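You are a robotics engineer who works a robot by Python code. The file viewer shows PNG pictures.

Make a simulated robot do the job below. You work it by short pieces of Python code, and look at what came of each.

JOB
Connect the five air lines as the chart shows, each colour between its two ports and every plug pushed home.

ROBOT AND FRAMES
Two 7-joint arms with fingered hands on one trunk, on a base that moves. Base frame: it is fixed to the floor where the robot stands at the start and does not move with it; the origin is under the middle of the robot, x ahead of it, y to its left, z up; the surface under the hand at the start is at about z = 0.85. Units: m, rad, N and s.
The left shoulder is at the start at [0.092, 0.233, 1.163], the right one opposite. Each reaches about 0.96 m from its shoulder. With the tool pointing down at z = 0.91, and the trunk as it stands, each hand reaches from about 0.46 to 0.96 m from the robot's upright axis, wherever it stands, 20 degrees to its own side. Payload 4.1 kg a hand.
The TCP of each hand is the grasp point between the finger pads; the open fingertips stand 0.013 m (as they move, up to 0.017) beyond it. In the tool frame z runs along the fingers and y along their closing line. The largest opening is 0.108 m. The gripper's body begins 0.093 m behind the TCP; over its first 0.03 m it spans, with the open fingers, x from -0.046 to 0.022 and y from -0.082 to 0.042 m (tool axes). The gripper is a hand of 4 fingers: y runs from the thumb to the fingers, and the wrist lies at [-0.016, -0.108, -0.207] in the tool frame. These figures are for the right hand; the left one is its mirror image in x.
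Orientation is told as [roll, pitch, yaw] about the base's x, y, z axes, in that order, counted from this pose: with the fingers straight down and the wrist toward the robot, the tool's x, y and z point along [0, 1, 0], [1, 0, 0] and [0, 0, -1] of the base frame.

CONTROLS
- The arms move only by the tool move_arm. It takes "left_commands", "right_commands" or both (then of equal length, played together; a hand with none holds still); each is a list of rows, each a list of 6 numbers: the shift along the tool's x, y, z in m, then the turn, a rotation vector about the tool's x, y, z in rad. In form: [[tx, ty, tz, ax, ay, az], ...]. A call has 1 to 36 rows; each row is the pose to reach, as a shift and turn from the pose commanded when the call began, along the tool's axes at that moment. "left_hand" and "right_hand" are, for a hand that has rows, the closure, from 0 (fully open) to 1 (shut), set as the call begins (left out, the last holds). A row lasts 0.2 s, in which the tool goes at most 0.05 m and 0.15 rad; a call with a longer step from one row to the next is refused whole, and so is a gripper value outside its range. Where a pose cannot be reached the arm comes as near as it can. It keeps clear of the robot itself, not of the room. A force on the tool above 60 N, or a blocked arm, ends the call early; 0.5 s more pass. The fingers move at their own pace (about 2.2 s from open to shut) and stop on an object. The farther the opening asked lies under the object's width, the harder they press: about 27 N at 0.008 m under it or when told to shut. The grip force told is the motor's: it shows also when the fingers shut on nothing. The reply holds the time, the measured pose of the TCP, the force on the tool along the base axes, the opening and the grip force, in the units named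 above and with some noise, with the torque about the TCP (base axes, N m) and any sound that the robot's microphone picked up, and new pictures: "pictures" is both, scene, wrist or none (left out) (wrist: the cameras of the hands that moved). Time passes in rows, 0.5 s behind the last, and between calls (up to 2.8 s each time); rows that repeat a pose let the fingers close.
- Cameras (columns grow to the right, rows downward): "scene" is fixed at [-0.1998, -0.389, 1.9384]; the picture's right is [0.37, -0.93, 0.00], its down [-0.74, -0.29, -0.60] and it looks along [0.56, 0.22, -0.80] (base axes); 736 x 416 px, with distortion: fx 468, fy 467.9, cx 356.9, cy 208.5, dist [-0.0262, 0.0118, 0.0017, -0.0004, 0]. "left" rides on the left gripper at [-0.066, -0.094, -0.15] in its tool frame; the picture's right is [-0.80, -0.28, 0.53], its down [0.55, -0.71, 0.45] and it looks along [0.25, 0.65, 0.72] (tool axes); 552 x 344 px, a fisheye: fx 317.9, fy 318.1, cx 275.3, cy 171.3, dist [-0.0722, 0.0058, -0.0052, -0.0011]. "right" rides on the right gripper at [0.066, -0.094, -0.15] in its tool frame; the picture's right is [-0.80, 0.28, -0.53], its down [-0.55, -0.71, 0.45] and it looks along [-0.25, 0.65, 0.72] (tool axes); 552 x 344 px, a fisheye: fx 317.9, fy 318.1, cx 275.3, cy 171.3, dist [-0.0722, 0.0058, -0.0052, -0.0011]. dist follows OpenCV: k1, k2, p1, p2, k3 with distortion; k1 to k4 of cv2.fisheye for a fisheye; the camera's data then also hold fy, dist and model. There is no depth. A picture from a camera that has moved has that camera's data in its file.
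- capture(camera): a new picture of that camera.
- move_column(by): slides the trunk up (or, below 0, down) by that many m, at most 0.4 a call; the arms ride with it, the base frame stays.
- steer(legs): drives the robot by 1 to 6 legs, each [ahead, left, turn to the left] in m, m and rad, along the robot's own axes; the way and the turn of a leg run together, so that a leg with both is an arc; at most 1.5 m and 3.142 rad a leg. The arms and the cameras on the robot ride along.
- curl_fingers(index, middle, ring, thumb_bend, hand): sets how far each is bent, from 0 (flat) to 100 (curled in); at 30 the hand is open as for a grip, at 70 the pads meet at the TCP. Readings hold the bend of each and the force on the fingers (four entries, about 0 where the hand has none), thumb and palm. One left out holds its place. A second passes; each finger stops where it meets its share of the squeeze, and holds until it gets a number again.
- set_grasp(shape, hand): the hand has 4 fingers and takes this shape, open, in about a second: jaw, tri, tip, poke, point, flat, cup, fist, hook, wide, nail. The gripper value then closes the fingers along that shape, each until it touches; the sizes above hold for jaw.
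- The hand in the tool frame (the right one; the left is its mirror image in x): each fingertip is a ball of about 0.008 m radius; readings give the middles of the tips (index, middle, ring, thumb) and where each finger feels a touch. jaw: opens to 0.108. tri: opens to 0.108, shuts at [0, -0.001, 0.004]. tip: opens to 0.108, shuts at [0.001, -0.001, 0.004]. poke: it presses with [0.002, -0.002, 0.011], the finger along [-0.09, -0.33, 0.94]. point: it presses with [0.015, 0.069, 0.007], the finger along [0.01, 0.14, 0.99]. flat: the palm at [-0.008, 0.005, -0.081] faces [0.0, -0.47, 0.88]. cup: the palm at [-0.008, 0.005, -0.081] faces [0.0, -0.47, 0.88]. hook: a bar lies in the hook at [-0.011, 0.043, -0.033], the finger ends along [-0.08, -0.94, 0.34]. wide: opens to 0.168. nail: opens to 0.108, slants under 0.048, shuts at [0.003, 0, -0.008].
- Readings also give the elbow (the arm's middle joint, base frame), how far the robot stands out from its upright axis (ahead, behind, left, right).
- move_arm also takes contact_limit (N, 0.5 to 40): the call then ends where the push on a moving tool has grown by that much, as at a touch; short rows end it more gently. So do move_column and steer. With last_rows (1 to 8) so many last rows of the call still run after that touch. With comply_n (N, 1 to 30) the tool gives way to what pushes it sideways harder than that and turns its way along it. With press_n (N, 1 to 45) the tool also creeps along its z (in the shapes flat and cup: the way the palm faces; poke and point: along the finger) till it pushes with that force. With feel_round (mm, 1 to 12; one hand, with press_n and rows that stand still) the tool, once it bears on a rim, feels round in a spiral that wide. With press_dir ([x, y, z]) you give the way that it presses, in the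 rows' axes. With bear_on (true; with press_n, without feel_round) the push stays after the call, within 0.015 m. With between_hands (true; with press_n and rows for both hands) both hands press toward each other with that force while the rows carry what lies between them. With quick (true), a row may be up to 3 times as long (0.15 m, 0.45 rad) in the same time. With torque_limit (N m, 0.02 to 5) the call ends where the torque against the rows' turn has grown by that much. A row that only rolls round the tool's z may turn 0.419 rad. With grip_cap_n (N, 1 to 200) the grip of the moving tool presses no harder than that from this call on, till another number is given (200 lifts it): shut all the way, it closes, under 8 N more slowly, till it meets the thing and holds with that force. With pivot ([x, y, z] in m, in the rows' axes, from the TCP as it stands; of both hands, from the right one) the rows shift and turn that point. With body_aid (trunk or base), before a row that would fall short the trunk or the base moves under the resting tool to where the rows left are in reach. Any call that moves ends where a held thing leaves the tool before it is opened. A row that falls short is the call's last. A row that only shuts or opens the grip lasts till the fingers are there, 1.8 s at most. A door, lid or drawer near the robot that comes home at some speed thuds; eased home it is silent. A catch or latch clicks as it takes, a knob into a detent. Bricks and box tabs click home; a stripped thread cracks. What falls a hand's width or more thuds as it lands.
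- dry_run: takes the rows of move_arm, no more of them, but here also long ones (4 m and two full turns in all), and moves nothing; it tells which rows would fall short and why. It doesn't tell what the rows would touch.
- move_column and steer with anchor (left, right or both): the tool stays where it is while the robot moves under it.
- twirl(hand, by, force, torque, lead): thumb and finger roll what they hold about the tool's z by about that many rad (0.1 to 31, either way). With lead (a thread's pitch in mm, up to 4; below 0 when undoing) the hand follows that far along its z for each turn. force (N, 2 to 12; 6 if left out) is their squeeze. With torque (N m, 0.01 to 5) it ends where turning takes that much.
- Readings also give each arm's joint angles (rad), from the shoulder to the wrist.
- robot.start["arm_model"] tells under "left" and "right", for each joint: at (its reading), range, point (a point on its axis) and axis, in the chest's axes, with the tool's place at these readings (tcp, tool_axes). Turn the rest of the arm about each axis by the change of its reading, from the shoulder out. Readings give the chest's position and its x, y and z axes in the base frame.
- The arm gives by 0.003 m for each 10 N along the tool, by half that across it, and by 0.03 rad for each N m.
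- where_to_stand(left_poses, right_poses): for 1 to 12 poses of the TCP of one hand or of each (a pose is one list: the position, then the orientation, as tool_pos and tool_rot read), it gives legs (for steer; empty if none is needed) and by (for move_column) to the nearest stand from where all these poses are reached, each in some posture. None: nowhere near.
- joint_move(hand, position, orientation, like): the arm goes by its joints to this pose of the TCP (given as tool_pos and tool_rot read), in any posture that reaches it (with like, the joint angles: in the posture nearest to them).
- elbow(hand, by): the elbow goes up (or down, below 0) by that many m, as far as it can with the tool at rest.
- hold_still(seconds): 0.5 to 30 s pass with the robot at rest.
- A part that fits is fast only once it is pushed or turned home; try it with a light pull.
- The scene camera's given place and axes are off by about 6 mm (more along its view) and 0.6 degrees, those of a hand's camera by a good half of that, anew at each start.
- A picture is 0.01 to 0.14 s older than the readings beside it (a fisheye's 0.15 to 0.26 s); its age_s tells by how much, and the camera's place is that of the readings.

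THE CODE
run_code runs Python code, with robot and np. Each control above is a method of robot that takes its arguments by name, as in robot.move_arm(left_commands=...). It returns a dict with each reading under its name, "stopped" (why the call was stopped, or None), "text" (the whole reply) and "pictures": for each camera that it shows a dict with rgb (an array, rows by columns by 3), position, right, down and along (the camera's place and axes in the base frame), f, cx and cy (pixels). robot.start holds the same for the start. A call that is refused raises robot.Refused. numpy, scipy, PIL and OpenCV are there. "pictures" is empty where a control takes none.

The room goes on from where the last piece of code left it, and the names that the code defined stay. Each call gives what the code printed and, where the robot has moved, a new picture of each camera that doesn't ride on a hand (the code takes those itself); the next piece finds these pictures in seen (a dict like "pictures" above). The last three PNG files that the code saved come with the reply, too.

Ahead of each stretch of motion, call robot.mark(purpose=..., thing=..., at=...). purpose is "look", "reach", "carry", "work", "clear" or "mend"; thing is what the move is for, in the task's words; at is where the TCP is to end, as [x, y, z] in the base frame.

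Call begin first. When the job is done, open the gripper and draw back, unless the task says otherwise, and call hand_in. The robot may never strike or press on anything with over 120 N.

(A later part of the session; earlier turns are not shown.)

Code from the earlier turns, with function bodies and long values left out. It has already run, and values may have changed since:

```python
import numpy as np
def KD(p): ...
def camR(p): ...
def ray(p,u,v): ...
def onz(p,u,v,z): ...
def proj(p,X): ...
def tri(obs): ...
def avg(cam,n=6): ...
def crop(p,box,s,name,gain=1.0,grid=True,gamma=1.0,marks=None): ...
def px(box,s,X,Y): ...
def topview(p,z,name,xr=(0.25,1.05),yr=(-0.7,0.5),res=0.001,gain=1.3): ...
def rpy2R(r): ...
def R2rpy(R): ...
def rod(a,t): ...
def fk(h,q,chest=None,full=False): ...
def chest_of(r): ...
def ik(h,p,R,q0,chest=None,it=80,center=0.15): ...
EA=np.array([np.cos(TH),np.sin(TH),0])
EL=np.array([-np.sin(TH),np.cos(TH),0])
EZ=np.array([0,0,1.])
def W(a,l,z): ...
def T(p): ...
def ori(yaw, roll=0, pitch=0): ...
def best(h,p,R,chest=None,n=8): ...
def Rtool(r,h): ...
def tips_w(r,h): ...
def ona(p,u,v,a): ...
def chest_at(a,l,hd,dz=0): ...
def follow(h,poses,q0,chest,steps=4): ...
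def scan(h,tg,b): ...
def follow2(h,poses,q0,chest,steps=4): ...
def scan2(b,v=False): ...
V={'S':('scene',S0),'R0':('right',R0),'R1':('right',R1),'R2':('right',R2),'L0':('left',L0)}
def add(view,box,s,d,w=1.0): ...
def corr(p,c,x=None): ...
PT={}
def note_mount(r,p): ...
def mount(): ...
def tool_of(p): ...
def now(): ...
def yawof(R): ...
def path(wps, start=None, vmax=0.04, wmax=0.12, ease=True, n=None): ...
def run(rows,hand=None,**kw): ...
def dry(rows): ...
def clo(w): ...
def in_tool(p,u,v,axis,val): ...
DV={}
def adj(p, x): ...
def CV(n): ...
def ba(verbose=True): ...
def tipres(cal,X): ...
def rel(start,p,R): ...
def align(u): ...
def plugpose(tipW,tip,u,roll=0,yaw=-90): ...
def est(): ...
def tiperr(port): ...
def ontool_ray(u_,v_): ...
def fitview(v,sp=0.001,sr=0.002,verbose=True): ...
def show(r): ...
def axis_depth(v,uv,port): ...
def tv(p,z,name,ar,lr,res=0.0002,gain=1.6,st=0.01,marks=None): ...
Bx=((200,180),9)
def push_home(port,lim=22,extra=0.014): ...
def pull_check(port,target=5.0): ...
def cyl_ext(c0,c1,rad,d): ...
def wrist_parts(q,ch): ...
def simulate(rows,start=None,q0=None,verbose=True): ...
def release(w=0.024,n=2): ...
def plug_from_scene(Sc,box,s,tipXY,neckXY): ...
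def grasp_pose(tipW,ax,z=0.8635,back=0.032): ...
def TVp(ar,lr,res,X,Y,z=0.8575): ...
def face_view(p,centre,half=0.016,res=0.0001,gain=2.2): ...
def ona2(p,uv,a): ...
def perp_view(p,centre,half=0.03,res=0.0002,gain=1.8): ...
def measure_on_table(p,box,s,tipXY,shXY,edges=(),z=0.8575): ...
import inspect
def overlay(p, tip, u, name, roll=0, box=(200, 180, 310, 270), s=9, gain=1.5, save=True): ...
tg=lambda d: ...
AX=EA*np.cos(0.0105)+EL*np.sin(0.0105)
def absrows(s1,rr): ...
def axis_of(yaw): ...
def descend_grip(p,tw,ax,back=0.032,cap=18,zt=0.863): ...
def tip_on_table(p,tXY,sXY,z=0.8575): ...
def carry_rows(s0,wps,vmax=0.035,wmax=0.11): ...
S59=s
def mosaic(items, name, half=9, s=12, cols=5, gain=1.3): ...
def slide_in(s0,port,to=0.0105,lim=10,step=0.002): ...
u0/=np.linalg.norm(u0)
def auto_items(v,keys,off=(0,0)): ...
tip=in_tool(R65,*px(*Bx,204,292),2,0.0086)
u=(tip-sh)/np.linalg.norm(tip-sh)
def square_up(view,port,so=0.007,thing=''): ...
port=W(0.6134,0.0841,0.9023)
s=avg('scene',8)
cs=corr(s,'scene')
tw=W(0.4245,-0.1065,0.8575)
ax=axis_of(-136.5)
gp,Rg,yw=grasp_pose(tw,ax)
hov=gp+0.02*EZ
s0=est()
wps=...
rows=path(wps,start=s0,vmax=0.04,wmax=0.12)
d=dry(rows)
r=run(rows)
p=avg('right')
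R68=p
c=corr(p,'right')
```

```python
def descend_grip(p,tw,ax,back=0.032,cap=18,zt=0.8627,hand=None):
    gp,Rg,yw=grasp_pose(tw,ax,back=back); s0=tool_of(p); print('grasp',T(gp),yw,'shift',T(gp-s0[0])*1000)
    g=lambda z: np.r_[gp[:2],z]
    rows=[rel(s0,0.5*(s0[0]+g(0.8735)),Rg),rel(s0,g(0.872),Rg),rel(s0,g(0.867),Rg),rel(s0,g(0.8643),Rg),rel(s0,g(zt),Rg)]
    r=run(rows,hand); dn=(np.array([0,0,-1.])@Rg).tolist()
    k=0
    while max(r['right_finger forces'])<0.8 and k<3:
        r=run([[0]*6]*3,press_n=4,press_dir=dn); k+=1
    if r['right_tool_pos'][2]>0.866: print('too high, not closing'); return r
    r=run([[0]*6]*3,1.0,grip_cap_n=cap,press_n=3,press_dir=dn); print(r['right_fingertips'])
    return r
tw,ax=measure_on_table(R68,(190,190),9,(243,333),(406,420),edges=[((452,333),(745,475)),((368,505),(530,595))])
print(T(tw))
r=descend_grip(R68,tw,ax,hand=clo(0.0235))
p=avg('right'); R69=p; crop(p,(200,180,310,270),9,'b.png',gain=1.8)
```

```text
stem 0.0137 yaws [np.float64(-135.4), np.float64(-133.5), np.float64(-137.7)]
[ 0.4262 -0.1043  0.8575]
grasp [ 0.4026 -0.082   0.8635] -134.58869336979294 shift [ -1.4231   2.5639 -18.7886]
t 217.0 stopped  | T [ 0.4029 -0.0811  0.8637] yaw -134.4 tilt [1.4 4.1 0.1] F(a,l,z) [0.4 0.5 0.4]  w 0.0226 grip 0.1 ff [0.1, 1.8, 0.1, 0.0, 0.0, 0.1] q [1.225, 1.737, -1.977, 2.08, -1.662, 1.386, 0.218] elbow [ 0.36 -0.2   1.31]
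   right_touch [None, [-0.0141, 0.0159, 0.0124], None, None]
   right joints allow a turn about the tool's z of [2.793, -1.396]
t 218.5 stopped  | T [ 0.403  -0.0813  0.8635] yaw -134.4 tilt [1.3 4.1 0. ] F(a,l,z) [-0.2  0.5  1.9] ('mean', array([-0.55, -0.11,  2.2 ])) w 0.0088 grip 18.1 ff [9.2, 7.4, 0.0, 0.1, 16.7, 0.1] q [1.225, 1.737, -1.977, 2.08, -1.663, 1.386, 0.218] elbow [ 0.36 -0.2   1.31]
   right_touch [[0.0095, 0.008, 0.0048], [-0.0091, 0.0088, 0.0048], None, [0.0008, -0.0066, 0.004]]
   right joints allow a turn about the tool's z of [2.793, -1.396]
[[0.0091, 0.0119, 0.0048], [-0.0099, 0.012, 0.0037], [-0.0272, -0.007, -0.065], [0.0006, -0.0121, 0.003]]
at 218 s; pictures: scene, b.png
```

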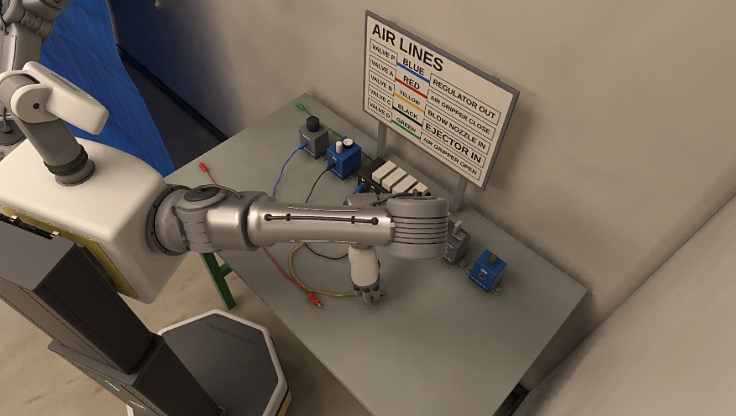

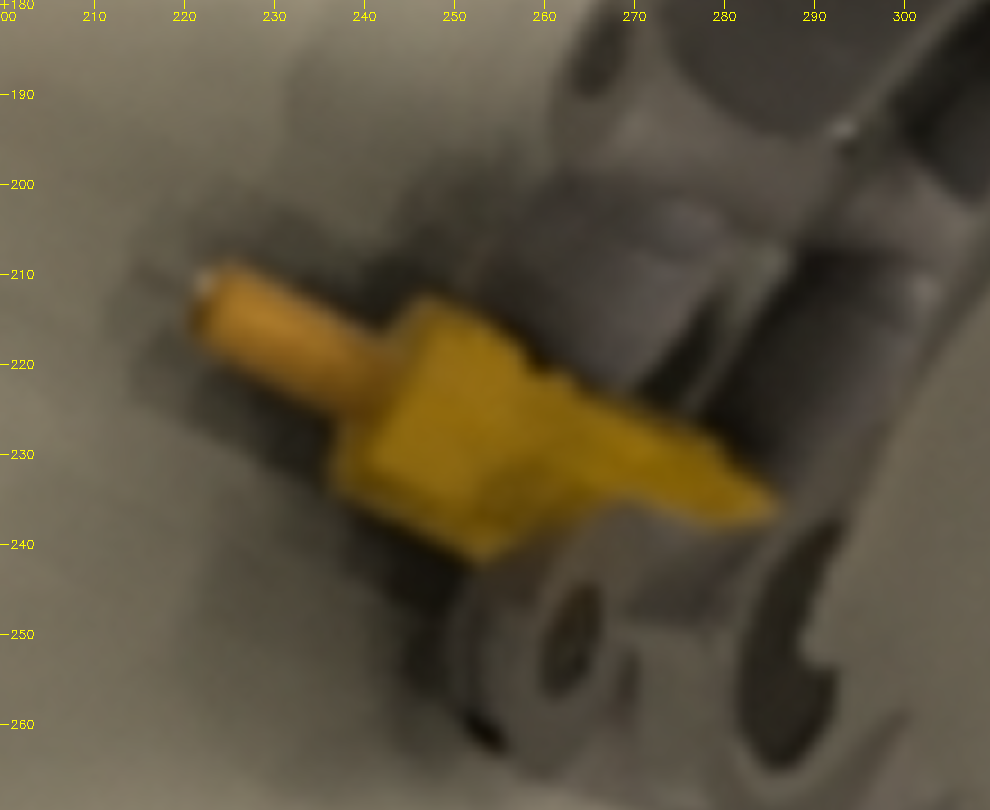

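```python
tip,u=tip_on_table(R69,(208,295),(380,388))
port=PT['NOZ'].copy(); port[2]=0.9023; s0=est()
pe,Re=plugpose(port-0.055*EA,tip+[0,-0.001,0.001],u0,roll=1.5,yaw=-77)
wps=[(s0[0]+0.022*EZ+0.003*EA,ori(-133.5,1.5,4)),(W(0.445,-0.17,0.915),ori(-112,1.5,4)),(W(0.50,-0.255,0.915),ori(-85,1.5,4)),(pe,Re)]
rows=carry_rows(s0,wps); o=simulate(rows); d=dry(rows)
pf,Rf=plugpose(port+0.03*EA,tip,u0,roll=1.5,yaw=-89.4); d2=dry([rel(s0,pe,Re),rel(s0,pf,Rf)])
assert 'every row' in d['text']
robot.mark(purpose='carry',thing='yellow air line plug to BLOW NOZZLE IN',at=pe.tolist())
r=run(rows); print(r['right_fingertips'])
p=avg('right'); R70=p; V['R70']=('right',p); c=corr(p,'right')
crop(p,(0,0,552,344),2,'a.png',gain=1.5,marks=[proj(c,PT[k][None])[0] for k in PT]); overlay(p,tip,u,'b.png',gain=1.5)
```

```text
tip [ 0.0321 -0.0008  0.0084] sh [ 0.0187 -0.0005  0.0074] len 0.013397102325650308 u [ 0.9971 -0.0258  0.0719] dz 4.4898482743915835e-05
max a of wrist 0.574 (last 0.574), min margin 0.40, max err 0.0000, elbow min l -0.24, last q [ 0.98  2.05 -1.73  1.78 -2.02  0.94 -1.05] fe [ 0.5144 -0.216   1.1522]
14 rows; every row is in reach
right fingertips at the last pose, as now bent (base frame): [[0.381, -0.476, 0.904], [0.363, -0.472, 0.904], [0.344, -0.451, 0.972], [0.378, -0.451, 0.906]]
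2 rows; every row is in reach
right fingertips at the last pose, as now bent (base frame): [[0.458, -0.504, 0.903], [0.441, -0.496, 0.903], [0.427, -0.472, 0.971], [0.461, -0.479, 0.905]]
t 221.8 stopped  | T [ 0.527  -0.2703  0.91  ] yaw -77.6 tilt [1.4 4.3 0.1] F(a,l,z) [-0.9 -0.6  0.7]  w 0.0085 grip 18.4 ff [8.7, 7.6, 0.0, 0.0, 16.3, 0.0] q [1.215, 2.075, -1.929, 1.798, -2.061, 0.981, -1.066] elbow [ 0.25 -0.24  1.35]
   right_touch [[0.0092, 0.007, 0.0049], [-0.0066, 0.0062, 0.004], None, [0.0014, -0.0057, 0.0048]]
   right joints allow a turn about the tool's z of [4.712, -2.269]
[[0.009, 0.0125, 0.0034], [-0.0099, 0.012, 0.0037], [-0.0272, -0.0041, -0.0712], [0.0006, -0.0121, 0.003]]
at 222 s; pictures: scene, a.png, b.png
```

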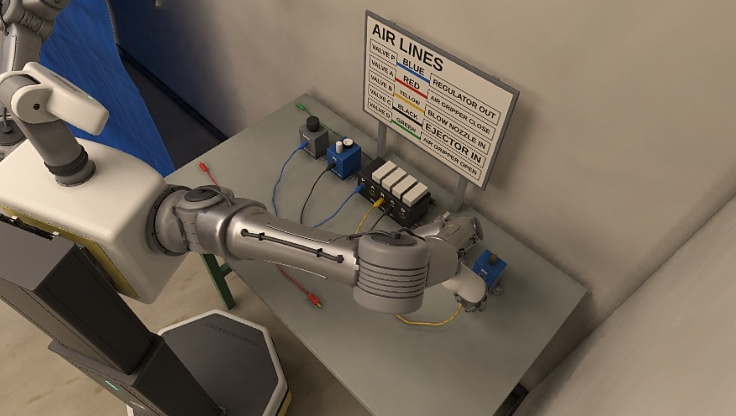

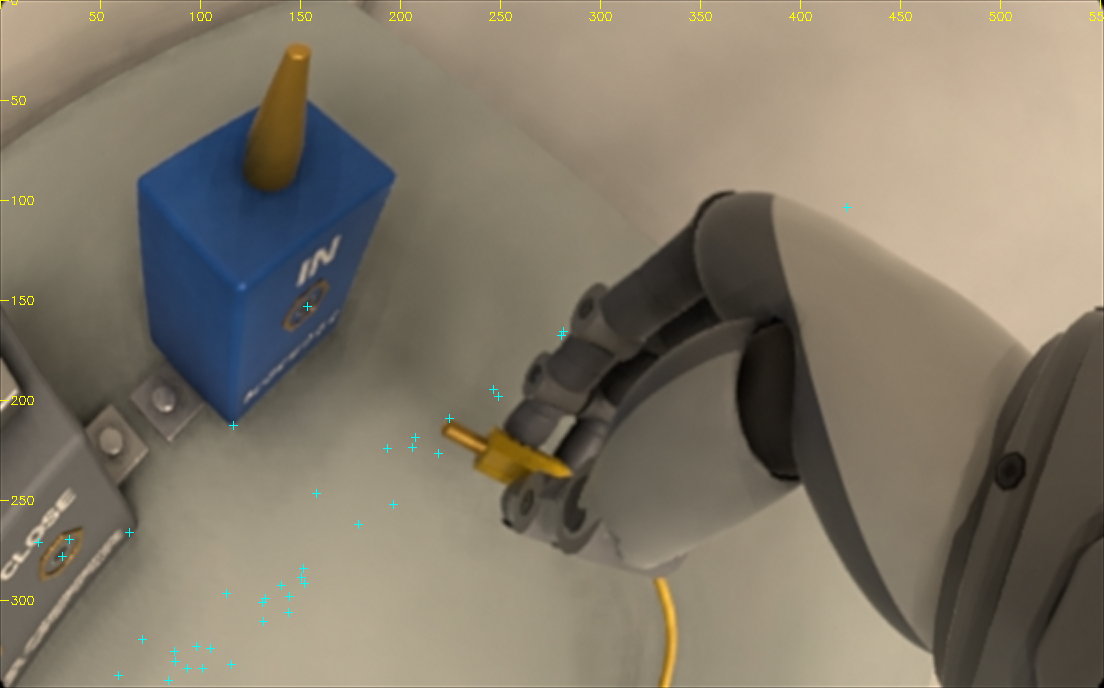

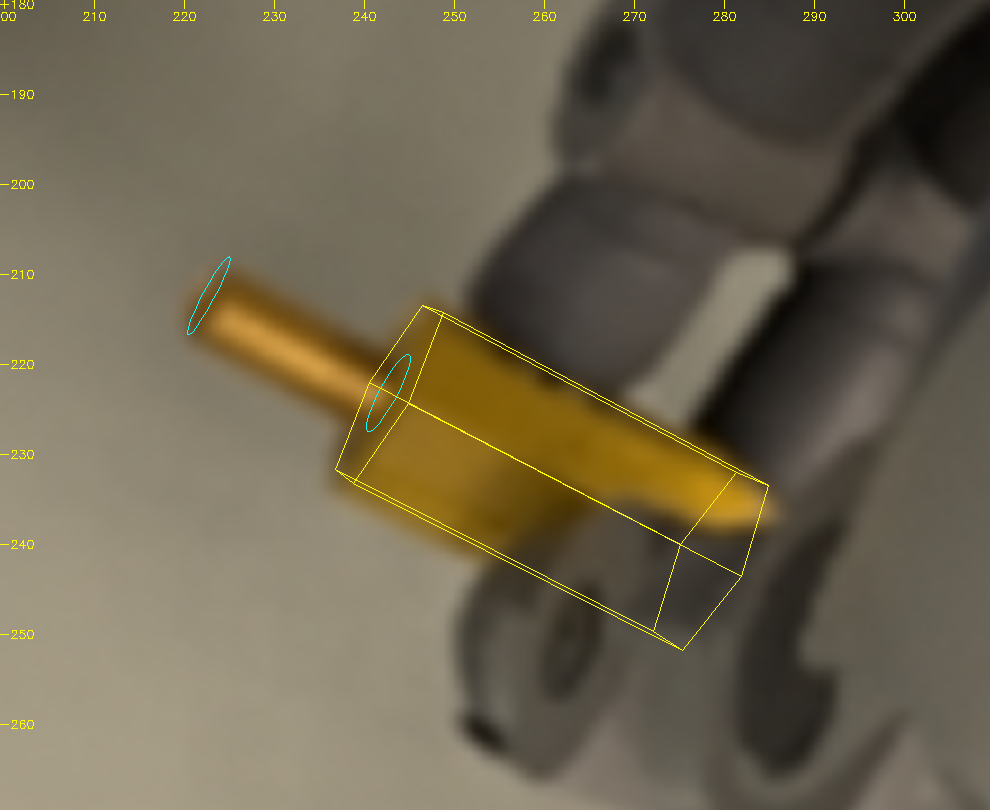

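```python
it=[('R70','NOZ',(153,152.5)),('R70','CLOSE',(30.5,276.5))]
put1=mosaic(it,'a.png',half=18,s=10,cols=2,gain=2.2)
it2=[('R70','nBFL',(116,211)),('R70','nTFL',(120,143)),('R70','nTFR',(197,88)),('R70','nTBL',(70,91)),('R70','ntip',(149,25)),('R70','bolt6',(82,199)),('R70','bolt5',(56,220)),('R70','b6a',(85,220)),('R70','b5a',(73,226)),('R70','b5b',(55,202)),('R70','gBFR',(66,265)),('R70','nBFR',(167,166)),('R70','nBBL',(76,168)),('R70','b6b',(66,202))]
put2=mosaic(it2,'b.png',gain=1.9)
crop(S59,(440,235,515,300),14,'c.png',gain=1.7)
```

```text
at 222 s; pictures: t.png, b.png, c.png
```

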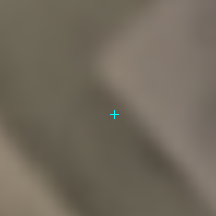

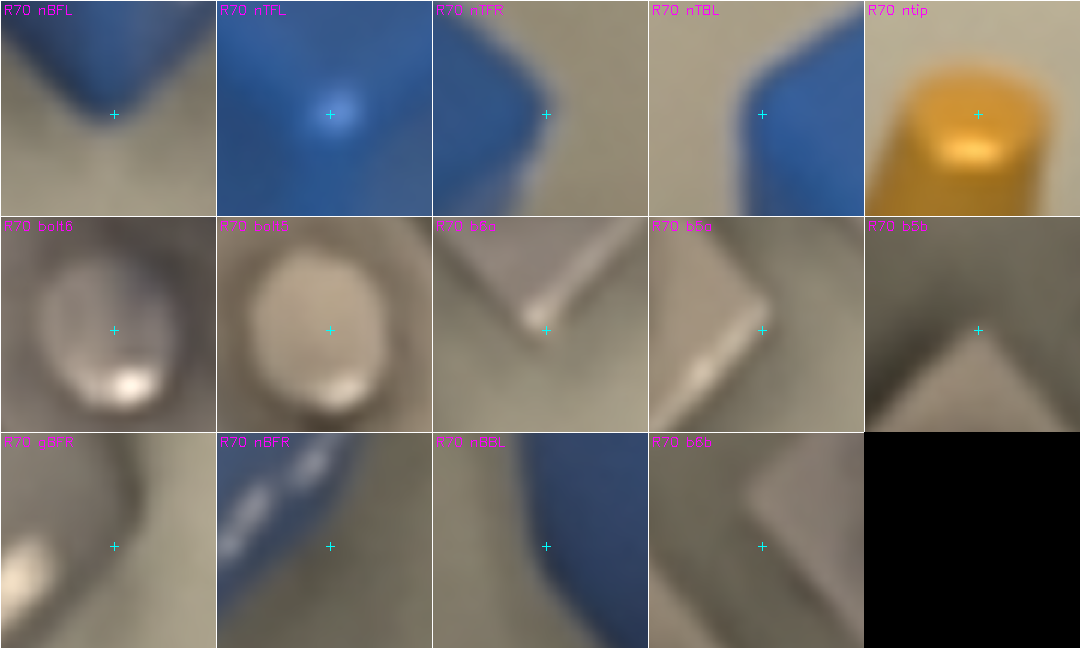

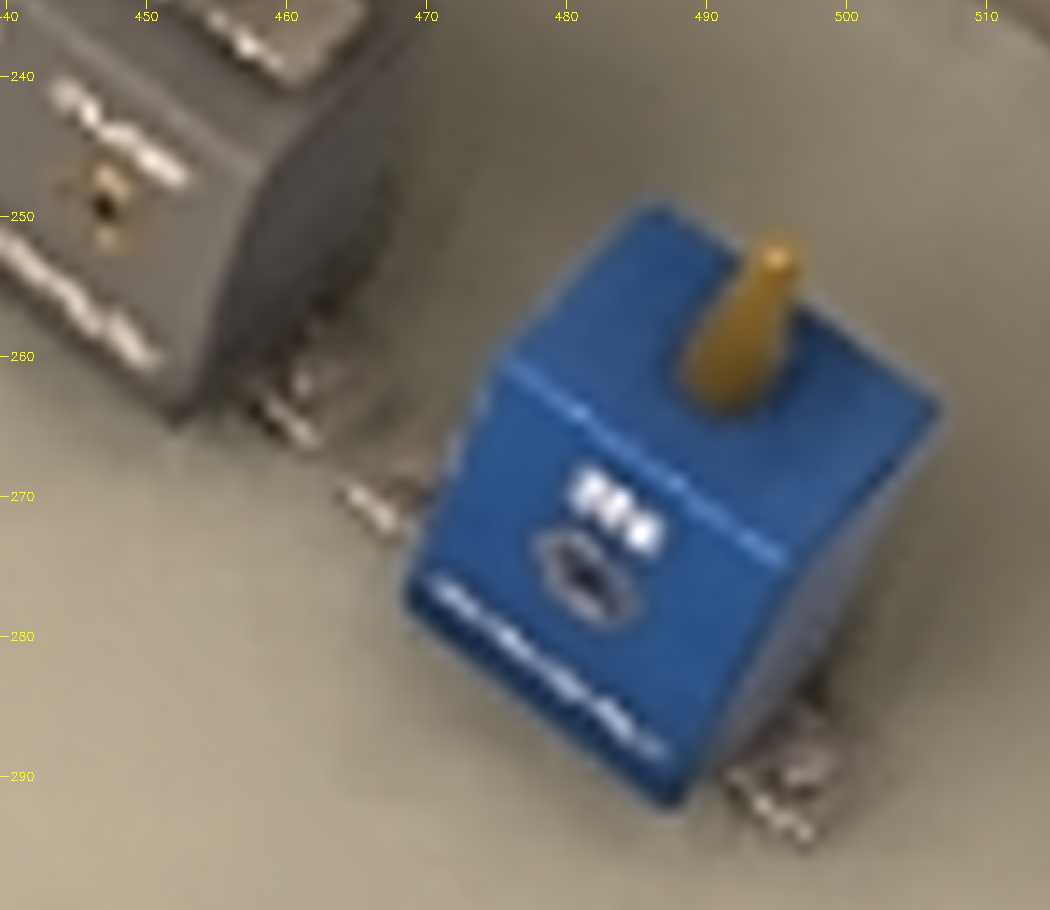

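View a.png

```text
The path a.png is not an absolute path, it should start with `/`. Maybe you meant /a.png?
```

```python
import os; print(os.getcwd())
put1=mosaic(it,'a.png',half=18,s=10,cols=2,gain=2.2)
```

```text
/workdir/runs/start0
at 222 s; pictures: t.png, a.png
```

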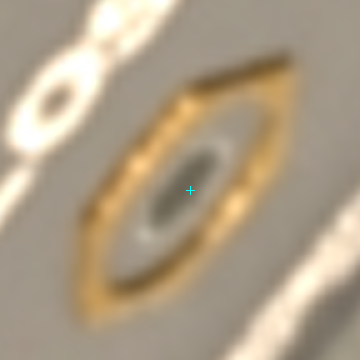

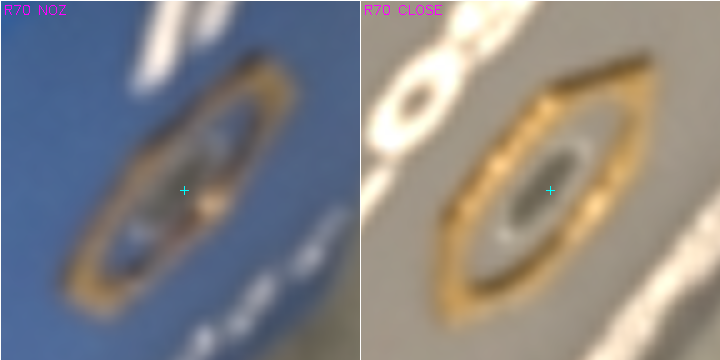

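```python
exec(inspect.getsource(mosaic).replace('/tmp/t.png','/tmp/t.bmp'))
put1([(181,187),(549,188)],1.0)
put2([(106,132),(330,110),(538,104),(758,100),(978,115),(108,325),(320,325),(538,335),(773,308),(977,324),(145,525),(335,510),(535,555),(740,492)],0.7)
add('S',(440,235),14,{'nTFL':(503,362),'nTFR':(788,560),'nTBL':(655,210),'ntip':(777,253),'nBFR':(672,812),'gBFR':(178,432)},0.6)
ba(False)
for k in ['OPEN','CLOSE','NOZ','nBFL','nBFR','nTFL','nTFR','gBFL','gBFR','ntip']: print(k,T(PT[k]))
print(T(DV['R70'][:3])*1000)
tip=in_tool(R70,*px(*Bx,206,300),2,0.0088); sh=in_tool(R70,*px(*Bx,378,390),2,0.0076); print(tip,sh)
u=(tip-sh)/np.linalg.norm(tip-sh); print(u)
port=PT['NOZ'].copy()
r=square_up('R70',port,thing='yellow air line plug to BLOW NOZZLE IN')
p=avg('right'); R71=p; V['R71']=('right',p); c=corr(p,'right')
overlay(p,tip,u,'a.png',box=(170,170,290,280),s=8,gain=1.6)
crop(p,(0,0,552,344),2,'c.png',gain=1.5)
```

```text
OPEN [ 0.6158 -0.1022  0.9021]
CLOSE [ 0.6163 -0.1505  0.9024]
NOZ [ 0.6173 -0.2611  0.9027]
nBFL [ 0.6189 -0.2303  0.8515]
nBFR [ 0.6193 -0.2925  0.85  ]
nTFL [ 0.6199 -0.2313  0.9405]
nTFR [ 0.6194 -0.2906  0.9416]
gBFL [ 0.6171 -0.076   0.8513]
gBFR [ 0.6189 -0.1764  0.848 ]
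ntip [ 0.6422 -0.2605  0.9846]
[-0.1346 -0.0039 -0.062 ]
[ 0.032  -0.001   0.0088] [ 0.0188 -0.0006  0.0076]
[ 0.9954 -0.0308  0.0904]
max a of wrist 0.638 (last 0.638), min margin 0.51, max err 0.0000, elbow min l -0.24, last q [ 1.12  1.92 -1.78  1.62 -1.91  1.13 -0.95] fe [ 0.5795 -0.2023  1.1502]
t 223.5 stopped  | T [ 0.5801 -0.2613  0.909 ] yaw -91.0 tilt [1.8 5.3 0.1] F(a,l,z) [0.4 0.4 0.2]  w 0.0089 grip 18.1 ff [8.5, 7.1, 0.0, 0.1, 15.5, 0.0] q [1.225, 1.92, -1.887, 1.618, -1.915, 1.117, -0.949] elbow [ 0.3  -0.23  1.34]
   right_touch [[0.0093, 0.007, 0.0053], [-0.0083, 0.0071, 0.0036], None, [0.0007, -0.0056, 0.0044]]
   right joints allow a turn about the tool's z of [4.363, -1.222]
[-4.7  0.4  0.6]
[[0.009, 0.0125, 0.0034], [-0.0099, 0.012, 0.0037], [-0.0272, -0.0041, -0.0712], [0.0006, -0.0121, 0.003]]
at 223 s; pictures: scene, a.png, c.png
```

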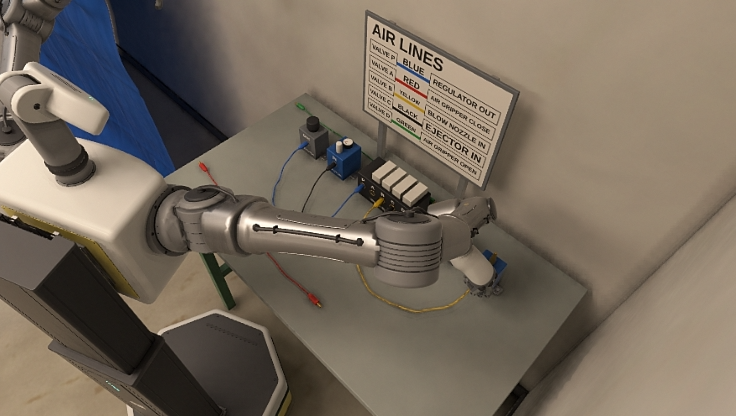

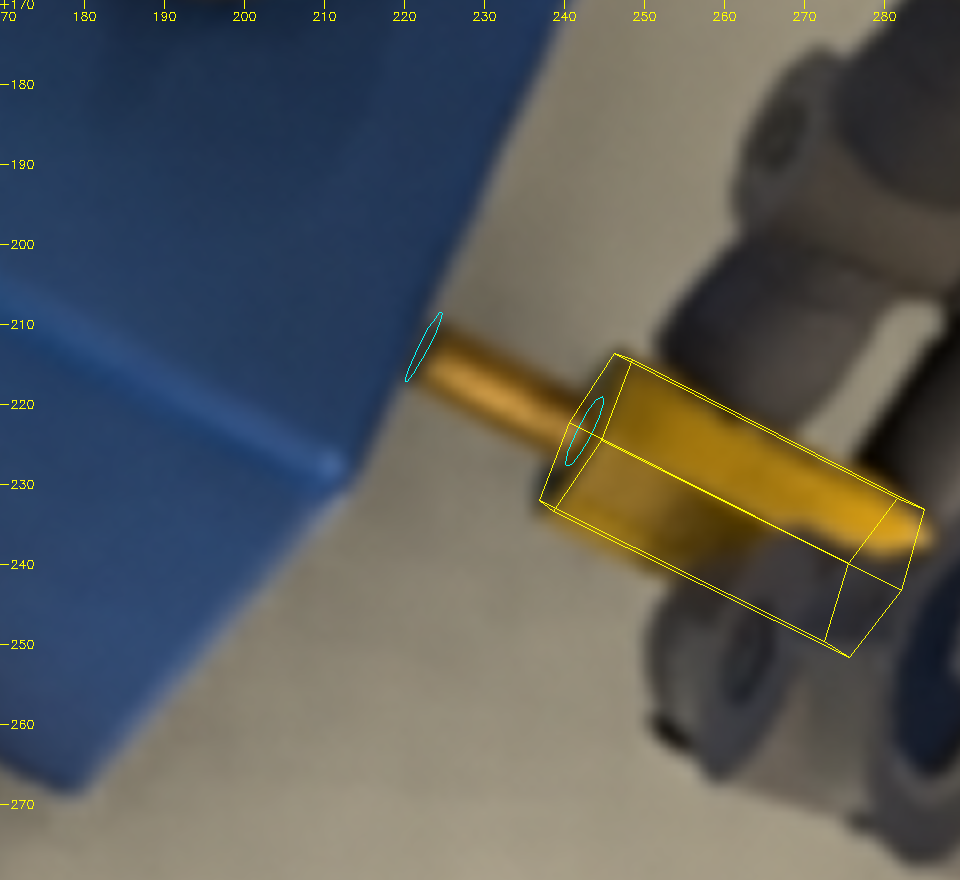

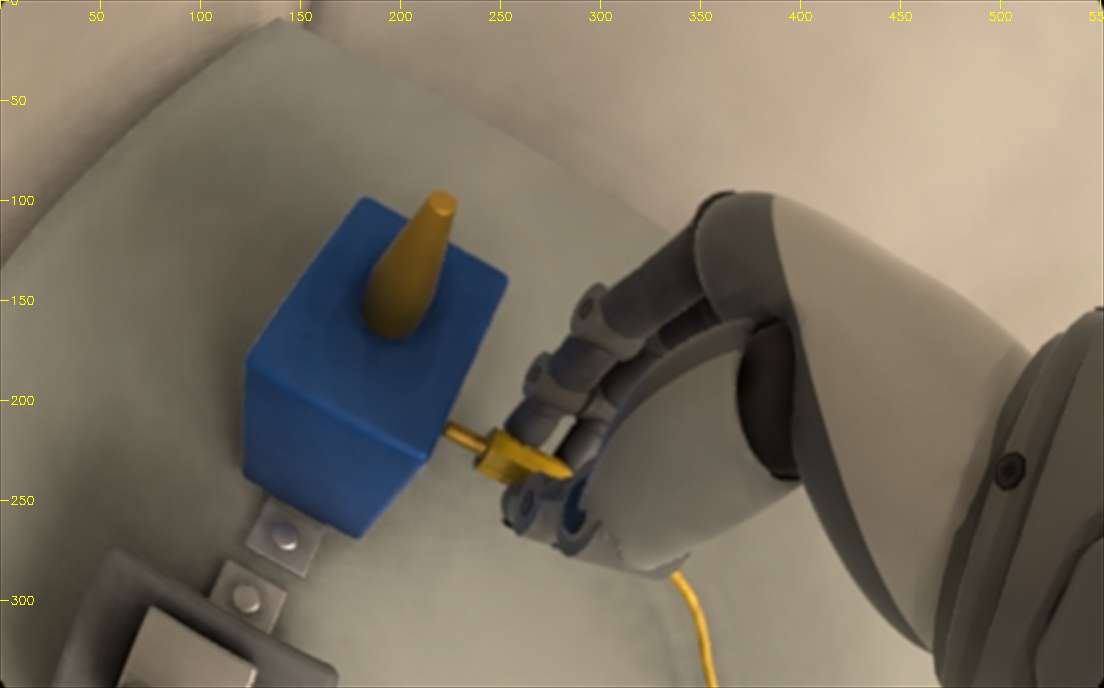

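```python
it2=[('R71','nBFL',(179,269)),('R71','nTFL',(211,228)),('R71','nTFR',(253,139)),('R71','nTBL',(123,180)),('R71','ntip',(221,102)),('R71','bolt6',(142,268)),('R71','bolt5',(123,299)),('R71','b6a',(152,288)),('R71','b5a',(143,296)),('R71','b5b',(114,280)),('R71','nBBL',(122,236)),('R71','b6b',(123,270))]
put2=mosaic(it2,'b.png',gain=1.9)
```

```text
at 223 s; pictures: b.png
```

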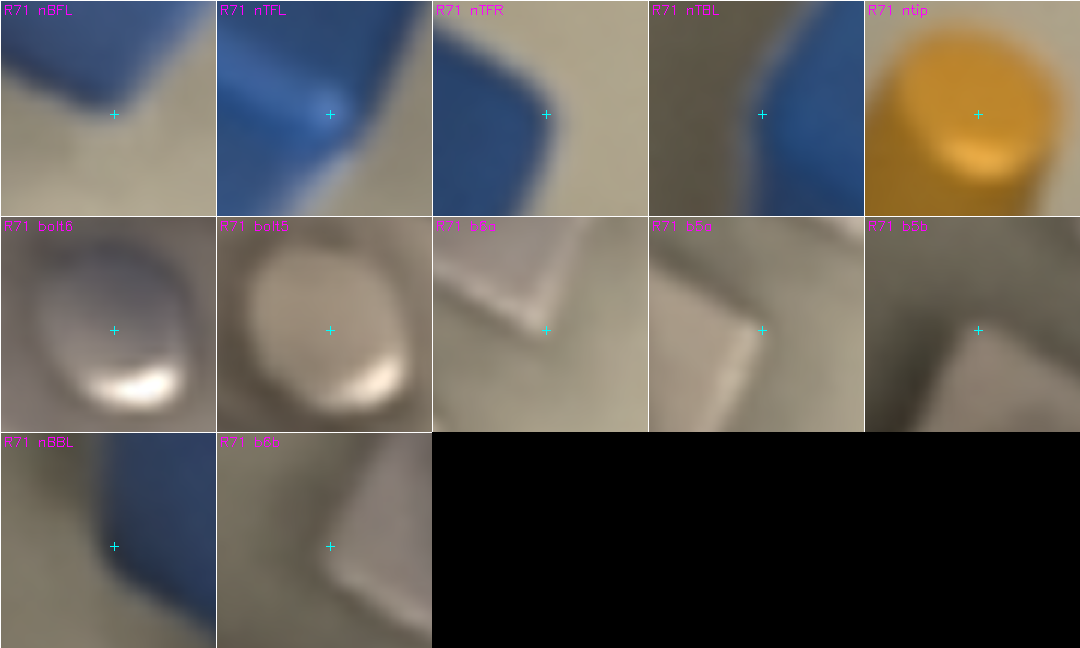

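```python
put2([(116,125),(325,112),(538,115),(768,104),(978,104),(112,323),(325,325),(546,340),(767,323),(968,316),(100,560),(318,565)],0.7)
ba(False)
for k in ['NOZ','nBFL','nTFL','nTFR','ntip','bolt5','bolt6']: print(k,T(PT[k]))
print(T(DV['R70'][:3])*1000,T(DV['R71'][:3])*1000)
s0=tool_of(adj(R71,DV['R71'])); port=PT['NOZ'].copy()
print(T(s0[0]+s0[1]@tip-port)*1000, tiperr(port))
```

```text
NOZ [ 0.6172 -0.2608  0.9028]
nBFL [ 0.6185 -0.2298  0.852 ]
nTFL [ 0.6196 -0.2309  0.9409]
nTFR [ 0.6196 -0.2908  0.941 ]
ntip [ 0.6423 -0.2605  0.9843]
bolt5 [ 0.6454 -0.1898  0.8572]
bolt6 [ 0.6427 -0.2166  0.8572]
[-0.2699  0.1656 -0.1997] [ 0.312  -0.1617  0.0677]
[-4.4274  0.0657  0.6708] [-4.5  0.1  0.5]
at 223 s; pictures: none, as the robot has not moved
```

```python
robot.mark(purpose='work',thing='push yellow plug into BLOW NOZZLE IN',at=(port+0.015*AX-s0[1]@tip).tolist())
r=slide_in(s0,port)
p=avg('right'); overlay(p,tip,u,'b.png',box=(170,170,310,290),s=7,gain=1.7)
```

```text
t 225.6 stopped  | T [ 0.591 -0.261  0.908] yaw -91.2 tilt [1.7 5.2 0.1] F(a,l,z) [-5.2  0.6  0.6]  w 0.0087 grip 17.5 ff [8.5, 7.8, 0.0, 0.1, 15.8, 0.0] q [1.222, 1.89, -1.88, 1.573, -1.895, 1.117, -0.969] elbow [ 0.31 -0.22  1.33]
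   right_touch [[0.0093, 0.0071, 0.0053], [-0.0073, 0.0068, 0.0041], None, [0.0016, -0.0069, 0.0038]]
   right joints allow a turn about the tool's z of [4.363, -1.222]
tip [ 6.7  0.1 -0.6] [[0.009, 0.0125, 0.0034], [-0.0099, 0.012, 0.0037], [-0.0272, -0.0041, -0.0712], [0.0001, -0.0119, 0.0033]]
at 226 s; pictures: scene, b.png
```

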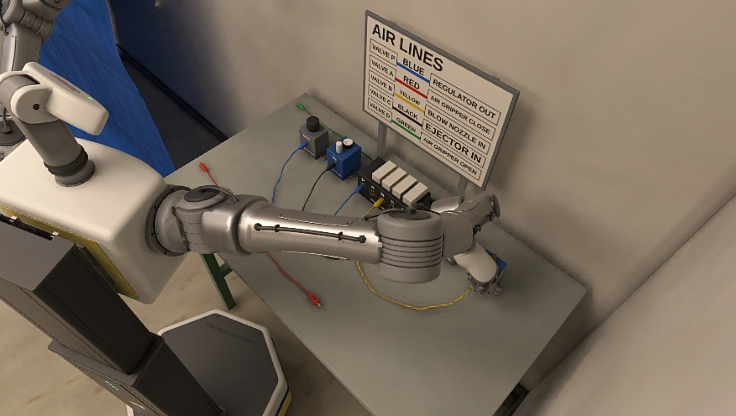

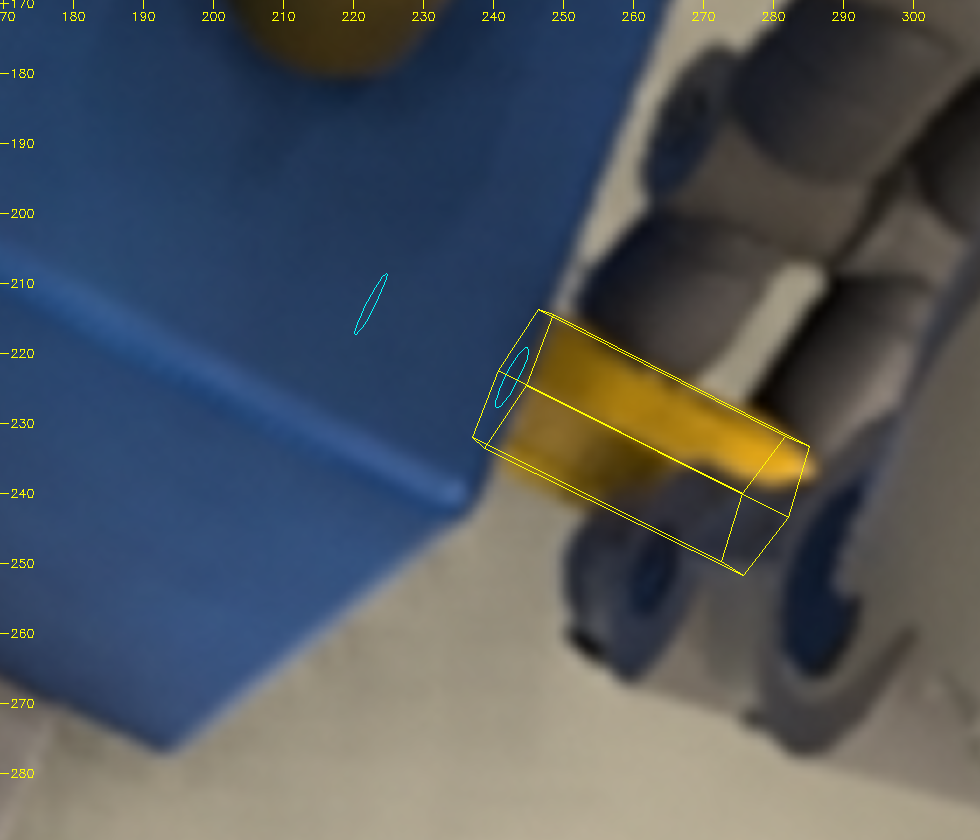

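```python
r=push_home(port,extra=0.0155); print(r['right_fingertips'])
if r.get('heard')=='snap':
    robot.mark(purpose='work',thing='light pull on yellow plug in BLOW NOZZLE IN',at=(est()[0]-0.003*EA).tolist())
    r=pull_check(port,6)
p=avg('right'); overlay(p,tip,u,'c.png',box=(170,170,310,290),s=5,gain=1.7)
s=avg('scene',8); cs=corr(s,'scene'); S72=s
tv(cs,0.8575,'a.png',(0.18,0.80),(-0.35,0.68),res=0.0009,st=0.05,gain=1.4)
tv(cs,0.8575,'b.png',(0.29,0.39),(0.51,0.65),res=0.00016,gain=1.4)
```

```text
t 228.3 stopped stopped in row 10 (right hand): the force on the tool changed by as much as was asked; the | T [ 0.5987 -0.2628  0.9089] yaw -91.5 tilt [1.7 4.6 0.1] F(a,l,z) [-10.2   1.8   3.2]  w 0.0068 grip 25.8 ff [12.9, 11.2, 0.0, 0.0, 23.7, 0.0] q [1.213, 1.871, -1.871, 1.534, -1.874, 1.122, -0.997] elbow [ 0.32 -0.22  1.33]
   right_touch [[0.0099, 0.006, 0.0052], [-0.0082, 0.0062, 0.004], None, [-0.0002, -0.0081, 0.0043]]
   right joints allow a turn about the tool's z of [4.363, -1.222]
   heard snap
   stopped in row 10 (right hand) the force on the tool changed by as much as was asked; the commanded pose now lies on the row's line, as far along as the tool got
tip [14.  -1.3  0.2] heard snap
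[[0.0092, 0.01, 0.0034], [-0.0101, 0.0105, 0.0031], [-0.0272, -0.0041, -0.0712], [-0.0001, -0.0132, 0.003]]
t 229.6 stopped  | T [ 0.5982 -0.2614  0.9087] yaw -91.0 tilt [1.8 5.7 0.1] F(a,l,z) [ 7.8 -1.7  1.4] ('mean', array([ 6.52, -1.85,  2.13])) w 0.0068 grip 25.8 ff [14.0, 10.2, 0.1, 0.1, 20.3, 0.0] q [1.211, 1.89, -1.864, 1.567, -1.897, 1.114, -0.967] elbow [ 0.31 -0.22  1.33]
   right_touch [[0.0101, 0.0067, 0.0053], [-0.0084, 0.007, 0.0039], None, [0.0015, -0.0071, 0.0071]]
   right joints allow a turn about the tool's z of [4.363, -1.222]
tip [13.2  0.2 -0. ]
at 230 s; pictures: scene, c.png, a.png, b.png
```

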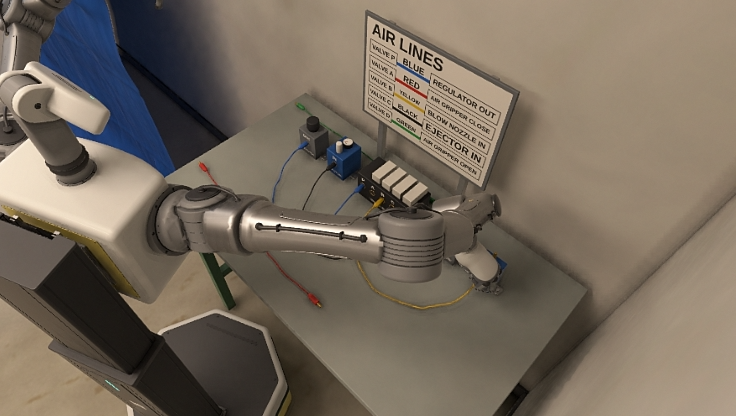

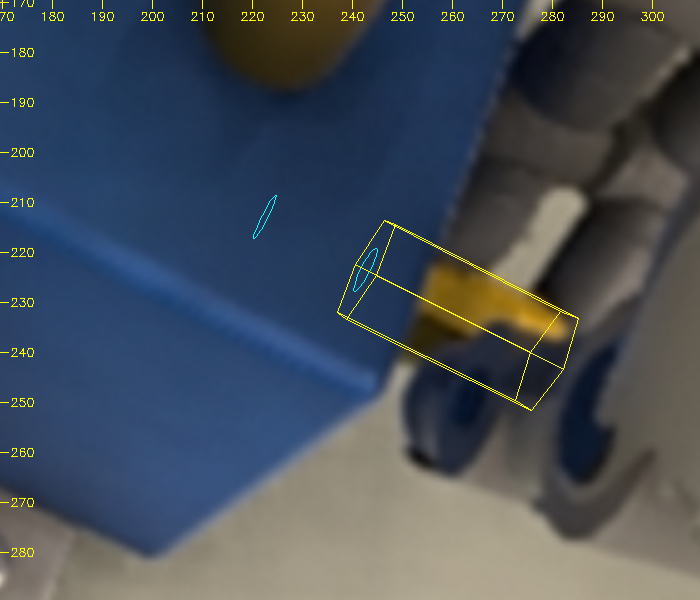

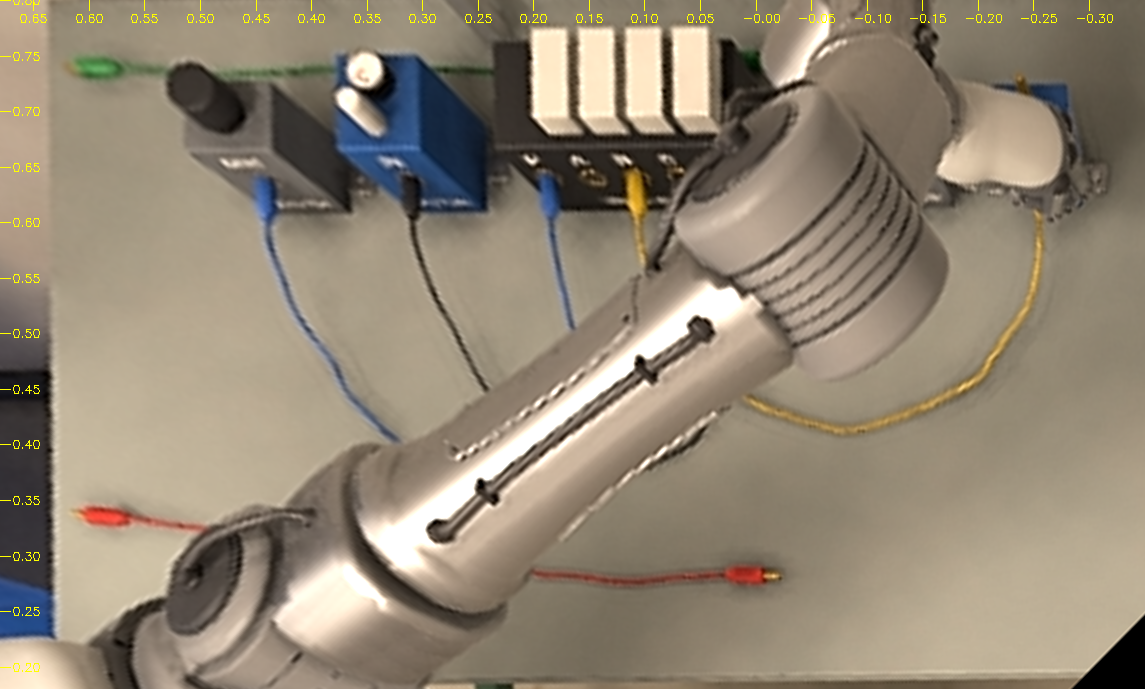

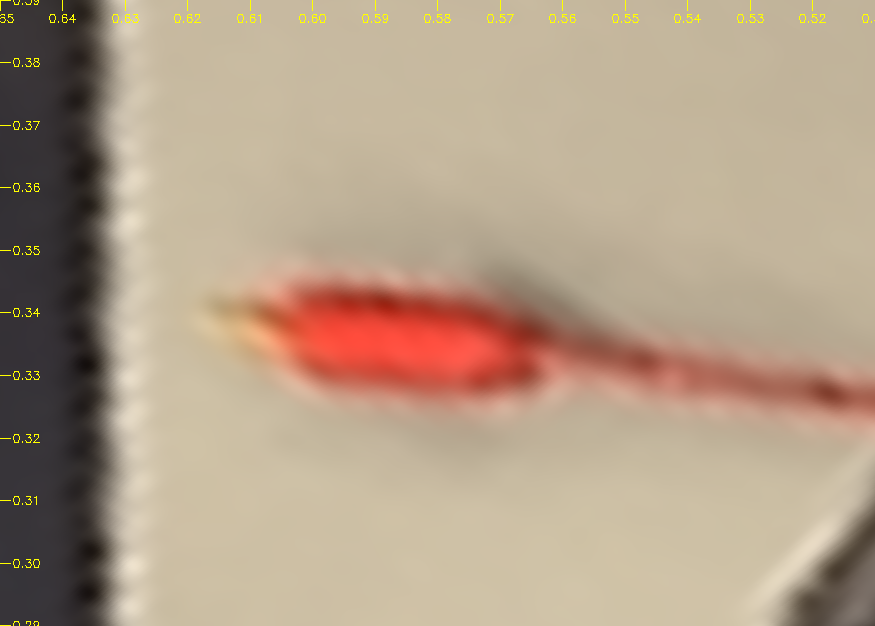

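```python
tv(cs,0.8575,'b.png',(0.24,0.32),(-0.05,0.07),res=0.00015,gain=1.4)
tw=W(0.282,-0.022,0.8575); ax=axis_of(-181)
gp,Rg,yw=grasp_pose(tw,ax); hov=gp+0.02*EZ
s0=est()
wps=[(s0[0]+0.026*EZ-0.004*EA,s0[1]),(W(0.54,-0.22,0.955),ori(-104,1.5,4)),(W(0.36,-0.06,0.94),ori(-158,1.5,4)),(hov+0.013*EZ+0.005*EA-0.004*EL,ori(-179,1.5,4)),(hov,Rg)]
rows=path(wps,start=s0,vmax=0.04,wmax=0.12)
o=simulate(rows); d=dry(rows); print(np.round(o,3))
```

```text
max a of wrist 0.649 (last 0.489), min margin 0.18, max err 0.0000, elbow min l -0.23, last q [ 0.91  1.77 -1.71  2.33 -1.36  1.14  0.99] fe [0.4291 0.0014 1.0618]
17 rows; every row is in reach
right fingertips at the last pose, as now bent (base frame): [[0.243, -0.108, 0.88], [0.252, -0.09, 0.88], [0.273, -0.076, 0.952], [0.267, -0.109, 0.881]]
[[ 0.649  0.639  0.     0.303 -0.228  1.339  0.591 -0.204  1.17 ]
 [ 0.643  0.607  0.     0.292 -0.231  1.345  0.586 -0.193  1.187]
 [ 0.632  0.582  0.     0.284 -0.233  1.349  0.573 -0.167  1.193]
 [ 0.624  0.543  0.     0.283 -0.233  1.35   0.564 -0.147  1.19 ]
 [ 0.616  0.488  0.     0.283 -0.233  1.35   0.557 -0.129  1.185]
 [ 0.609  0.447  0.     0.285 -0.232  1.349  0.549 -0.114  1.18 ]
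 [ 0.601  0.42   0.     0.288 -0.232  1.349  0.541 -0.099  1.174]
 [ 0.593  0.408  0.     0.291 -0.231  1.347  0.533 -0.086  1.167]
 [ 0.585  0.41   0.     0.294 -0.23   1.346  0.525 -0.074  1.16 ]
 [ 0.575  0.412  0.     0.297 -0.229  1.344  0.515 -0.062  1.152]
 [ 0.564  0.367  0.     0.3   -0.228  1.342  0.504 -0.051  1.144]
 [ 0.551  0.321  0.     0.303 -0.228  1.34   0.491 -0.04   1.136]
 [ 0.536  0.269  0.     0.309 -0.226  1.336  0.475 -0.028  1.125]
 [ 0.518  0.219  0.     0.318 -0.224  1.328  0.458 -0.013  1.109]
 [ 0.502  0.185  0.     0.331 -0.22   1.316  0.441 -0.002  1.089]
 [ 0.493  0.178  0.     0.338 -0.218  1.307  0.432  0.001  1.074]
 [ 0.489  0.187  0.     0.343 -0.216  1.299  0.429  0.001  1.062]]
at 230 s; pictures: scene, b.png
```

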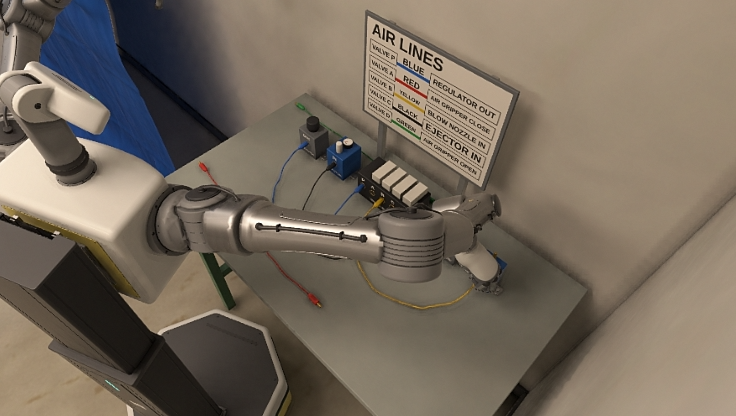

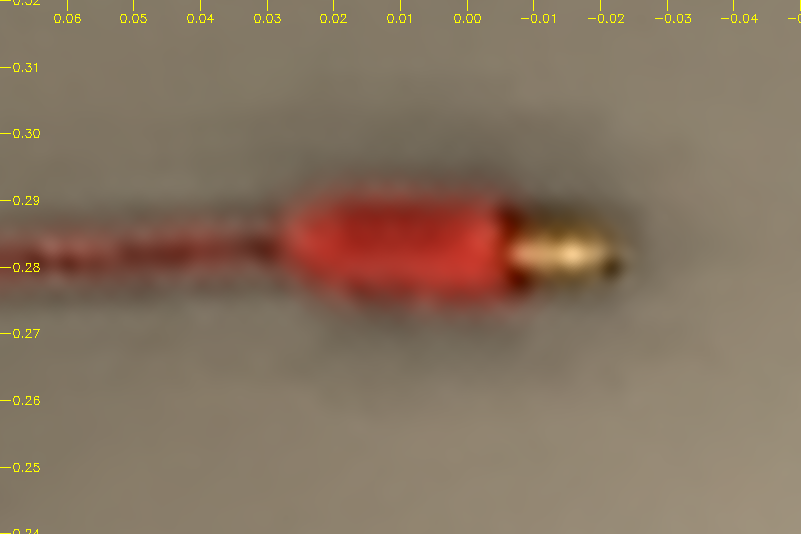

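```python
tw=W(0.2835,-0.021,0.8575); ax=axis_of(-180)
gp,Rg,yw=grasp_pose(tw,ax); hov=gp+0.02*EZ
robot.mark(purpose='clear',thing='yellow plug in BLOW NOZZLE IN',at=(est()[0]+0.03*EZ).tolist())
r=release(0.023)
s0=est()
wps=[(s0[0]+0.026*EZ-0.004*EA,s0[1]),(W(0.54,-0.22,0.955),ori(-104,1.5,4)),(W(0.36,-0.06,0.94),ori(-158,1.5,4)),(hov+0.013*EZ+0.005*EA-0.004*EL,ori(-178.5,1.5,4)),(hov,Rg)]
rows=path(wps,start=s0,vmax=0.04,wmax=0.12)
d=dry(rows); assert 'every row' in d['text']
robot.mark(purpose='reach',thing='red air line plug (first end)',at=gp.tolist())
r=run(rows)
p=avg('right'); R73=p; V['R73']=('right',p); c=corr(p,'right')
crop(p,(0,0,552,344),2,'a.png',gain=1.3); crop(p,(190,190,300,290),9,'b.png',gain=1.5,marks=[proj(c,np.array([tw,tw-0.014*ax,tw-0.0493*ax]))[i] for i in range(3)])
```

```text
t 230.5 stopped  | T [ 0.5976 -0.2617  0.9058] yaw -91.0 tilt [1.9 5.4 0.1] F(a,l,z) [0.3 0.3 0.5]  w 0.0157 grip 0.0 ff [0.1, 0.0, 0.1, 0.0, 0.2, 0.0] q [1.21, 1.88, -1.866, 1.557, -1.892, 1.112, -0.972] elbow [ 0.31 -0.22  1.34]
   right joints allow a turn about the tool's z of [4.363, -1.222]
17 rows; every row is in reach
right fingertips at the last pose, as now bent (base frame): [[0.243, -0.107, 0.88], [0.251, -0.088, 0.879], [0.279, -0.077, 0.951], [0.278, -0.112, 0.882]]
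t 234.5 stopped  | T [0.2818 0.0128 0.8861] yaw -179.8 tilt [1.4 4.4 0.1] F(a,l,z) [-0.2  0.5  0.5]  w 0.0228 grip 0.0 ff [0.0, 0.1, 0.1, 0.0, 0.0, 0.0] q [1.201, 1.768, -2.025, 2.332, -1.365, 1.114, 0.977] elbow [ 0.35 -0.21  1.31]
   right joints allow a turn about the tool's z of [1.571, -1.047]
at 234 s; pictures: scene, a.png, b.png
```

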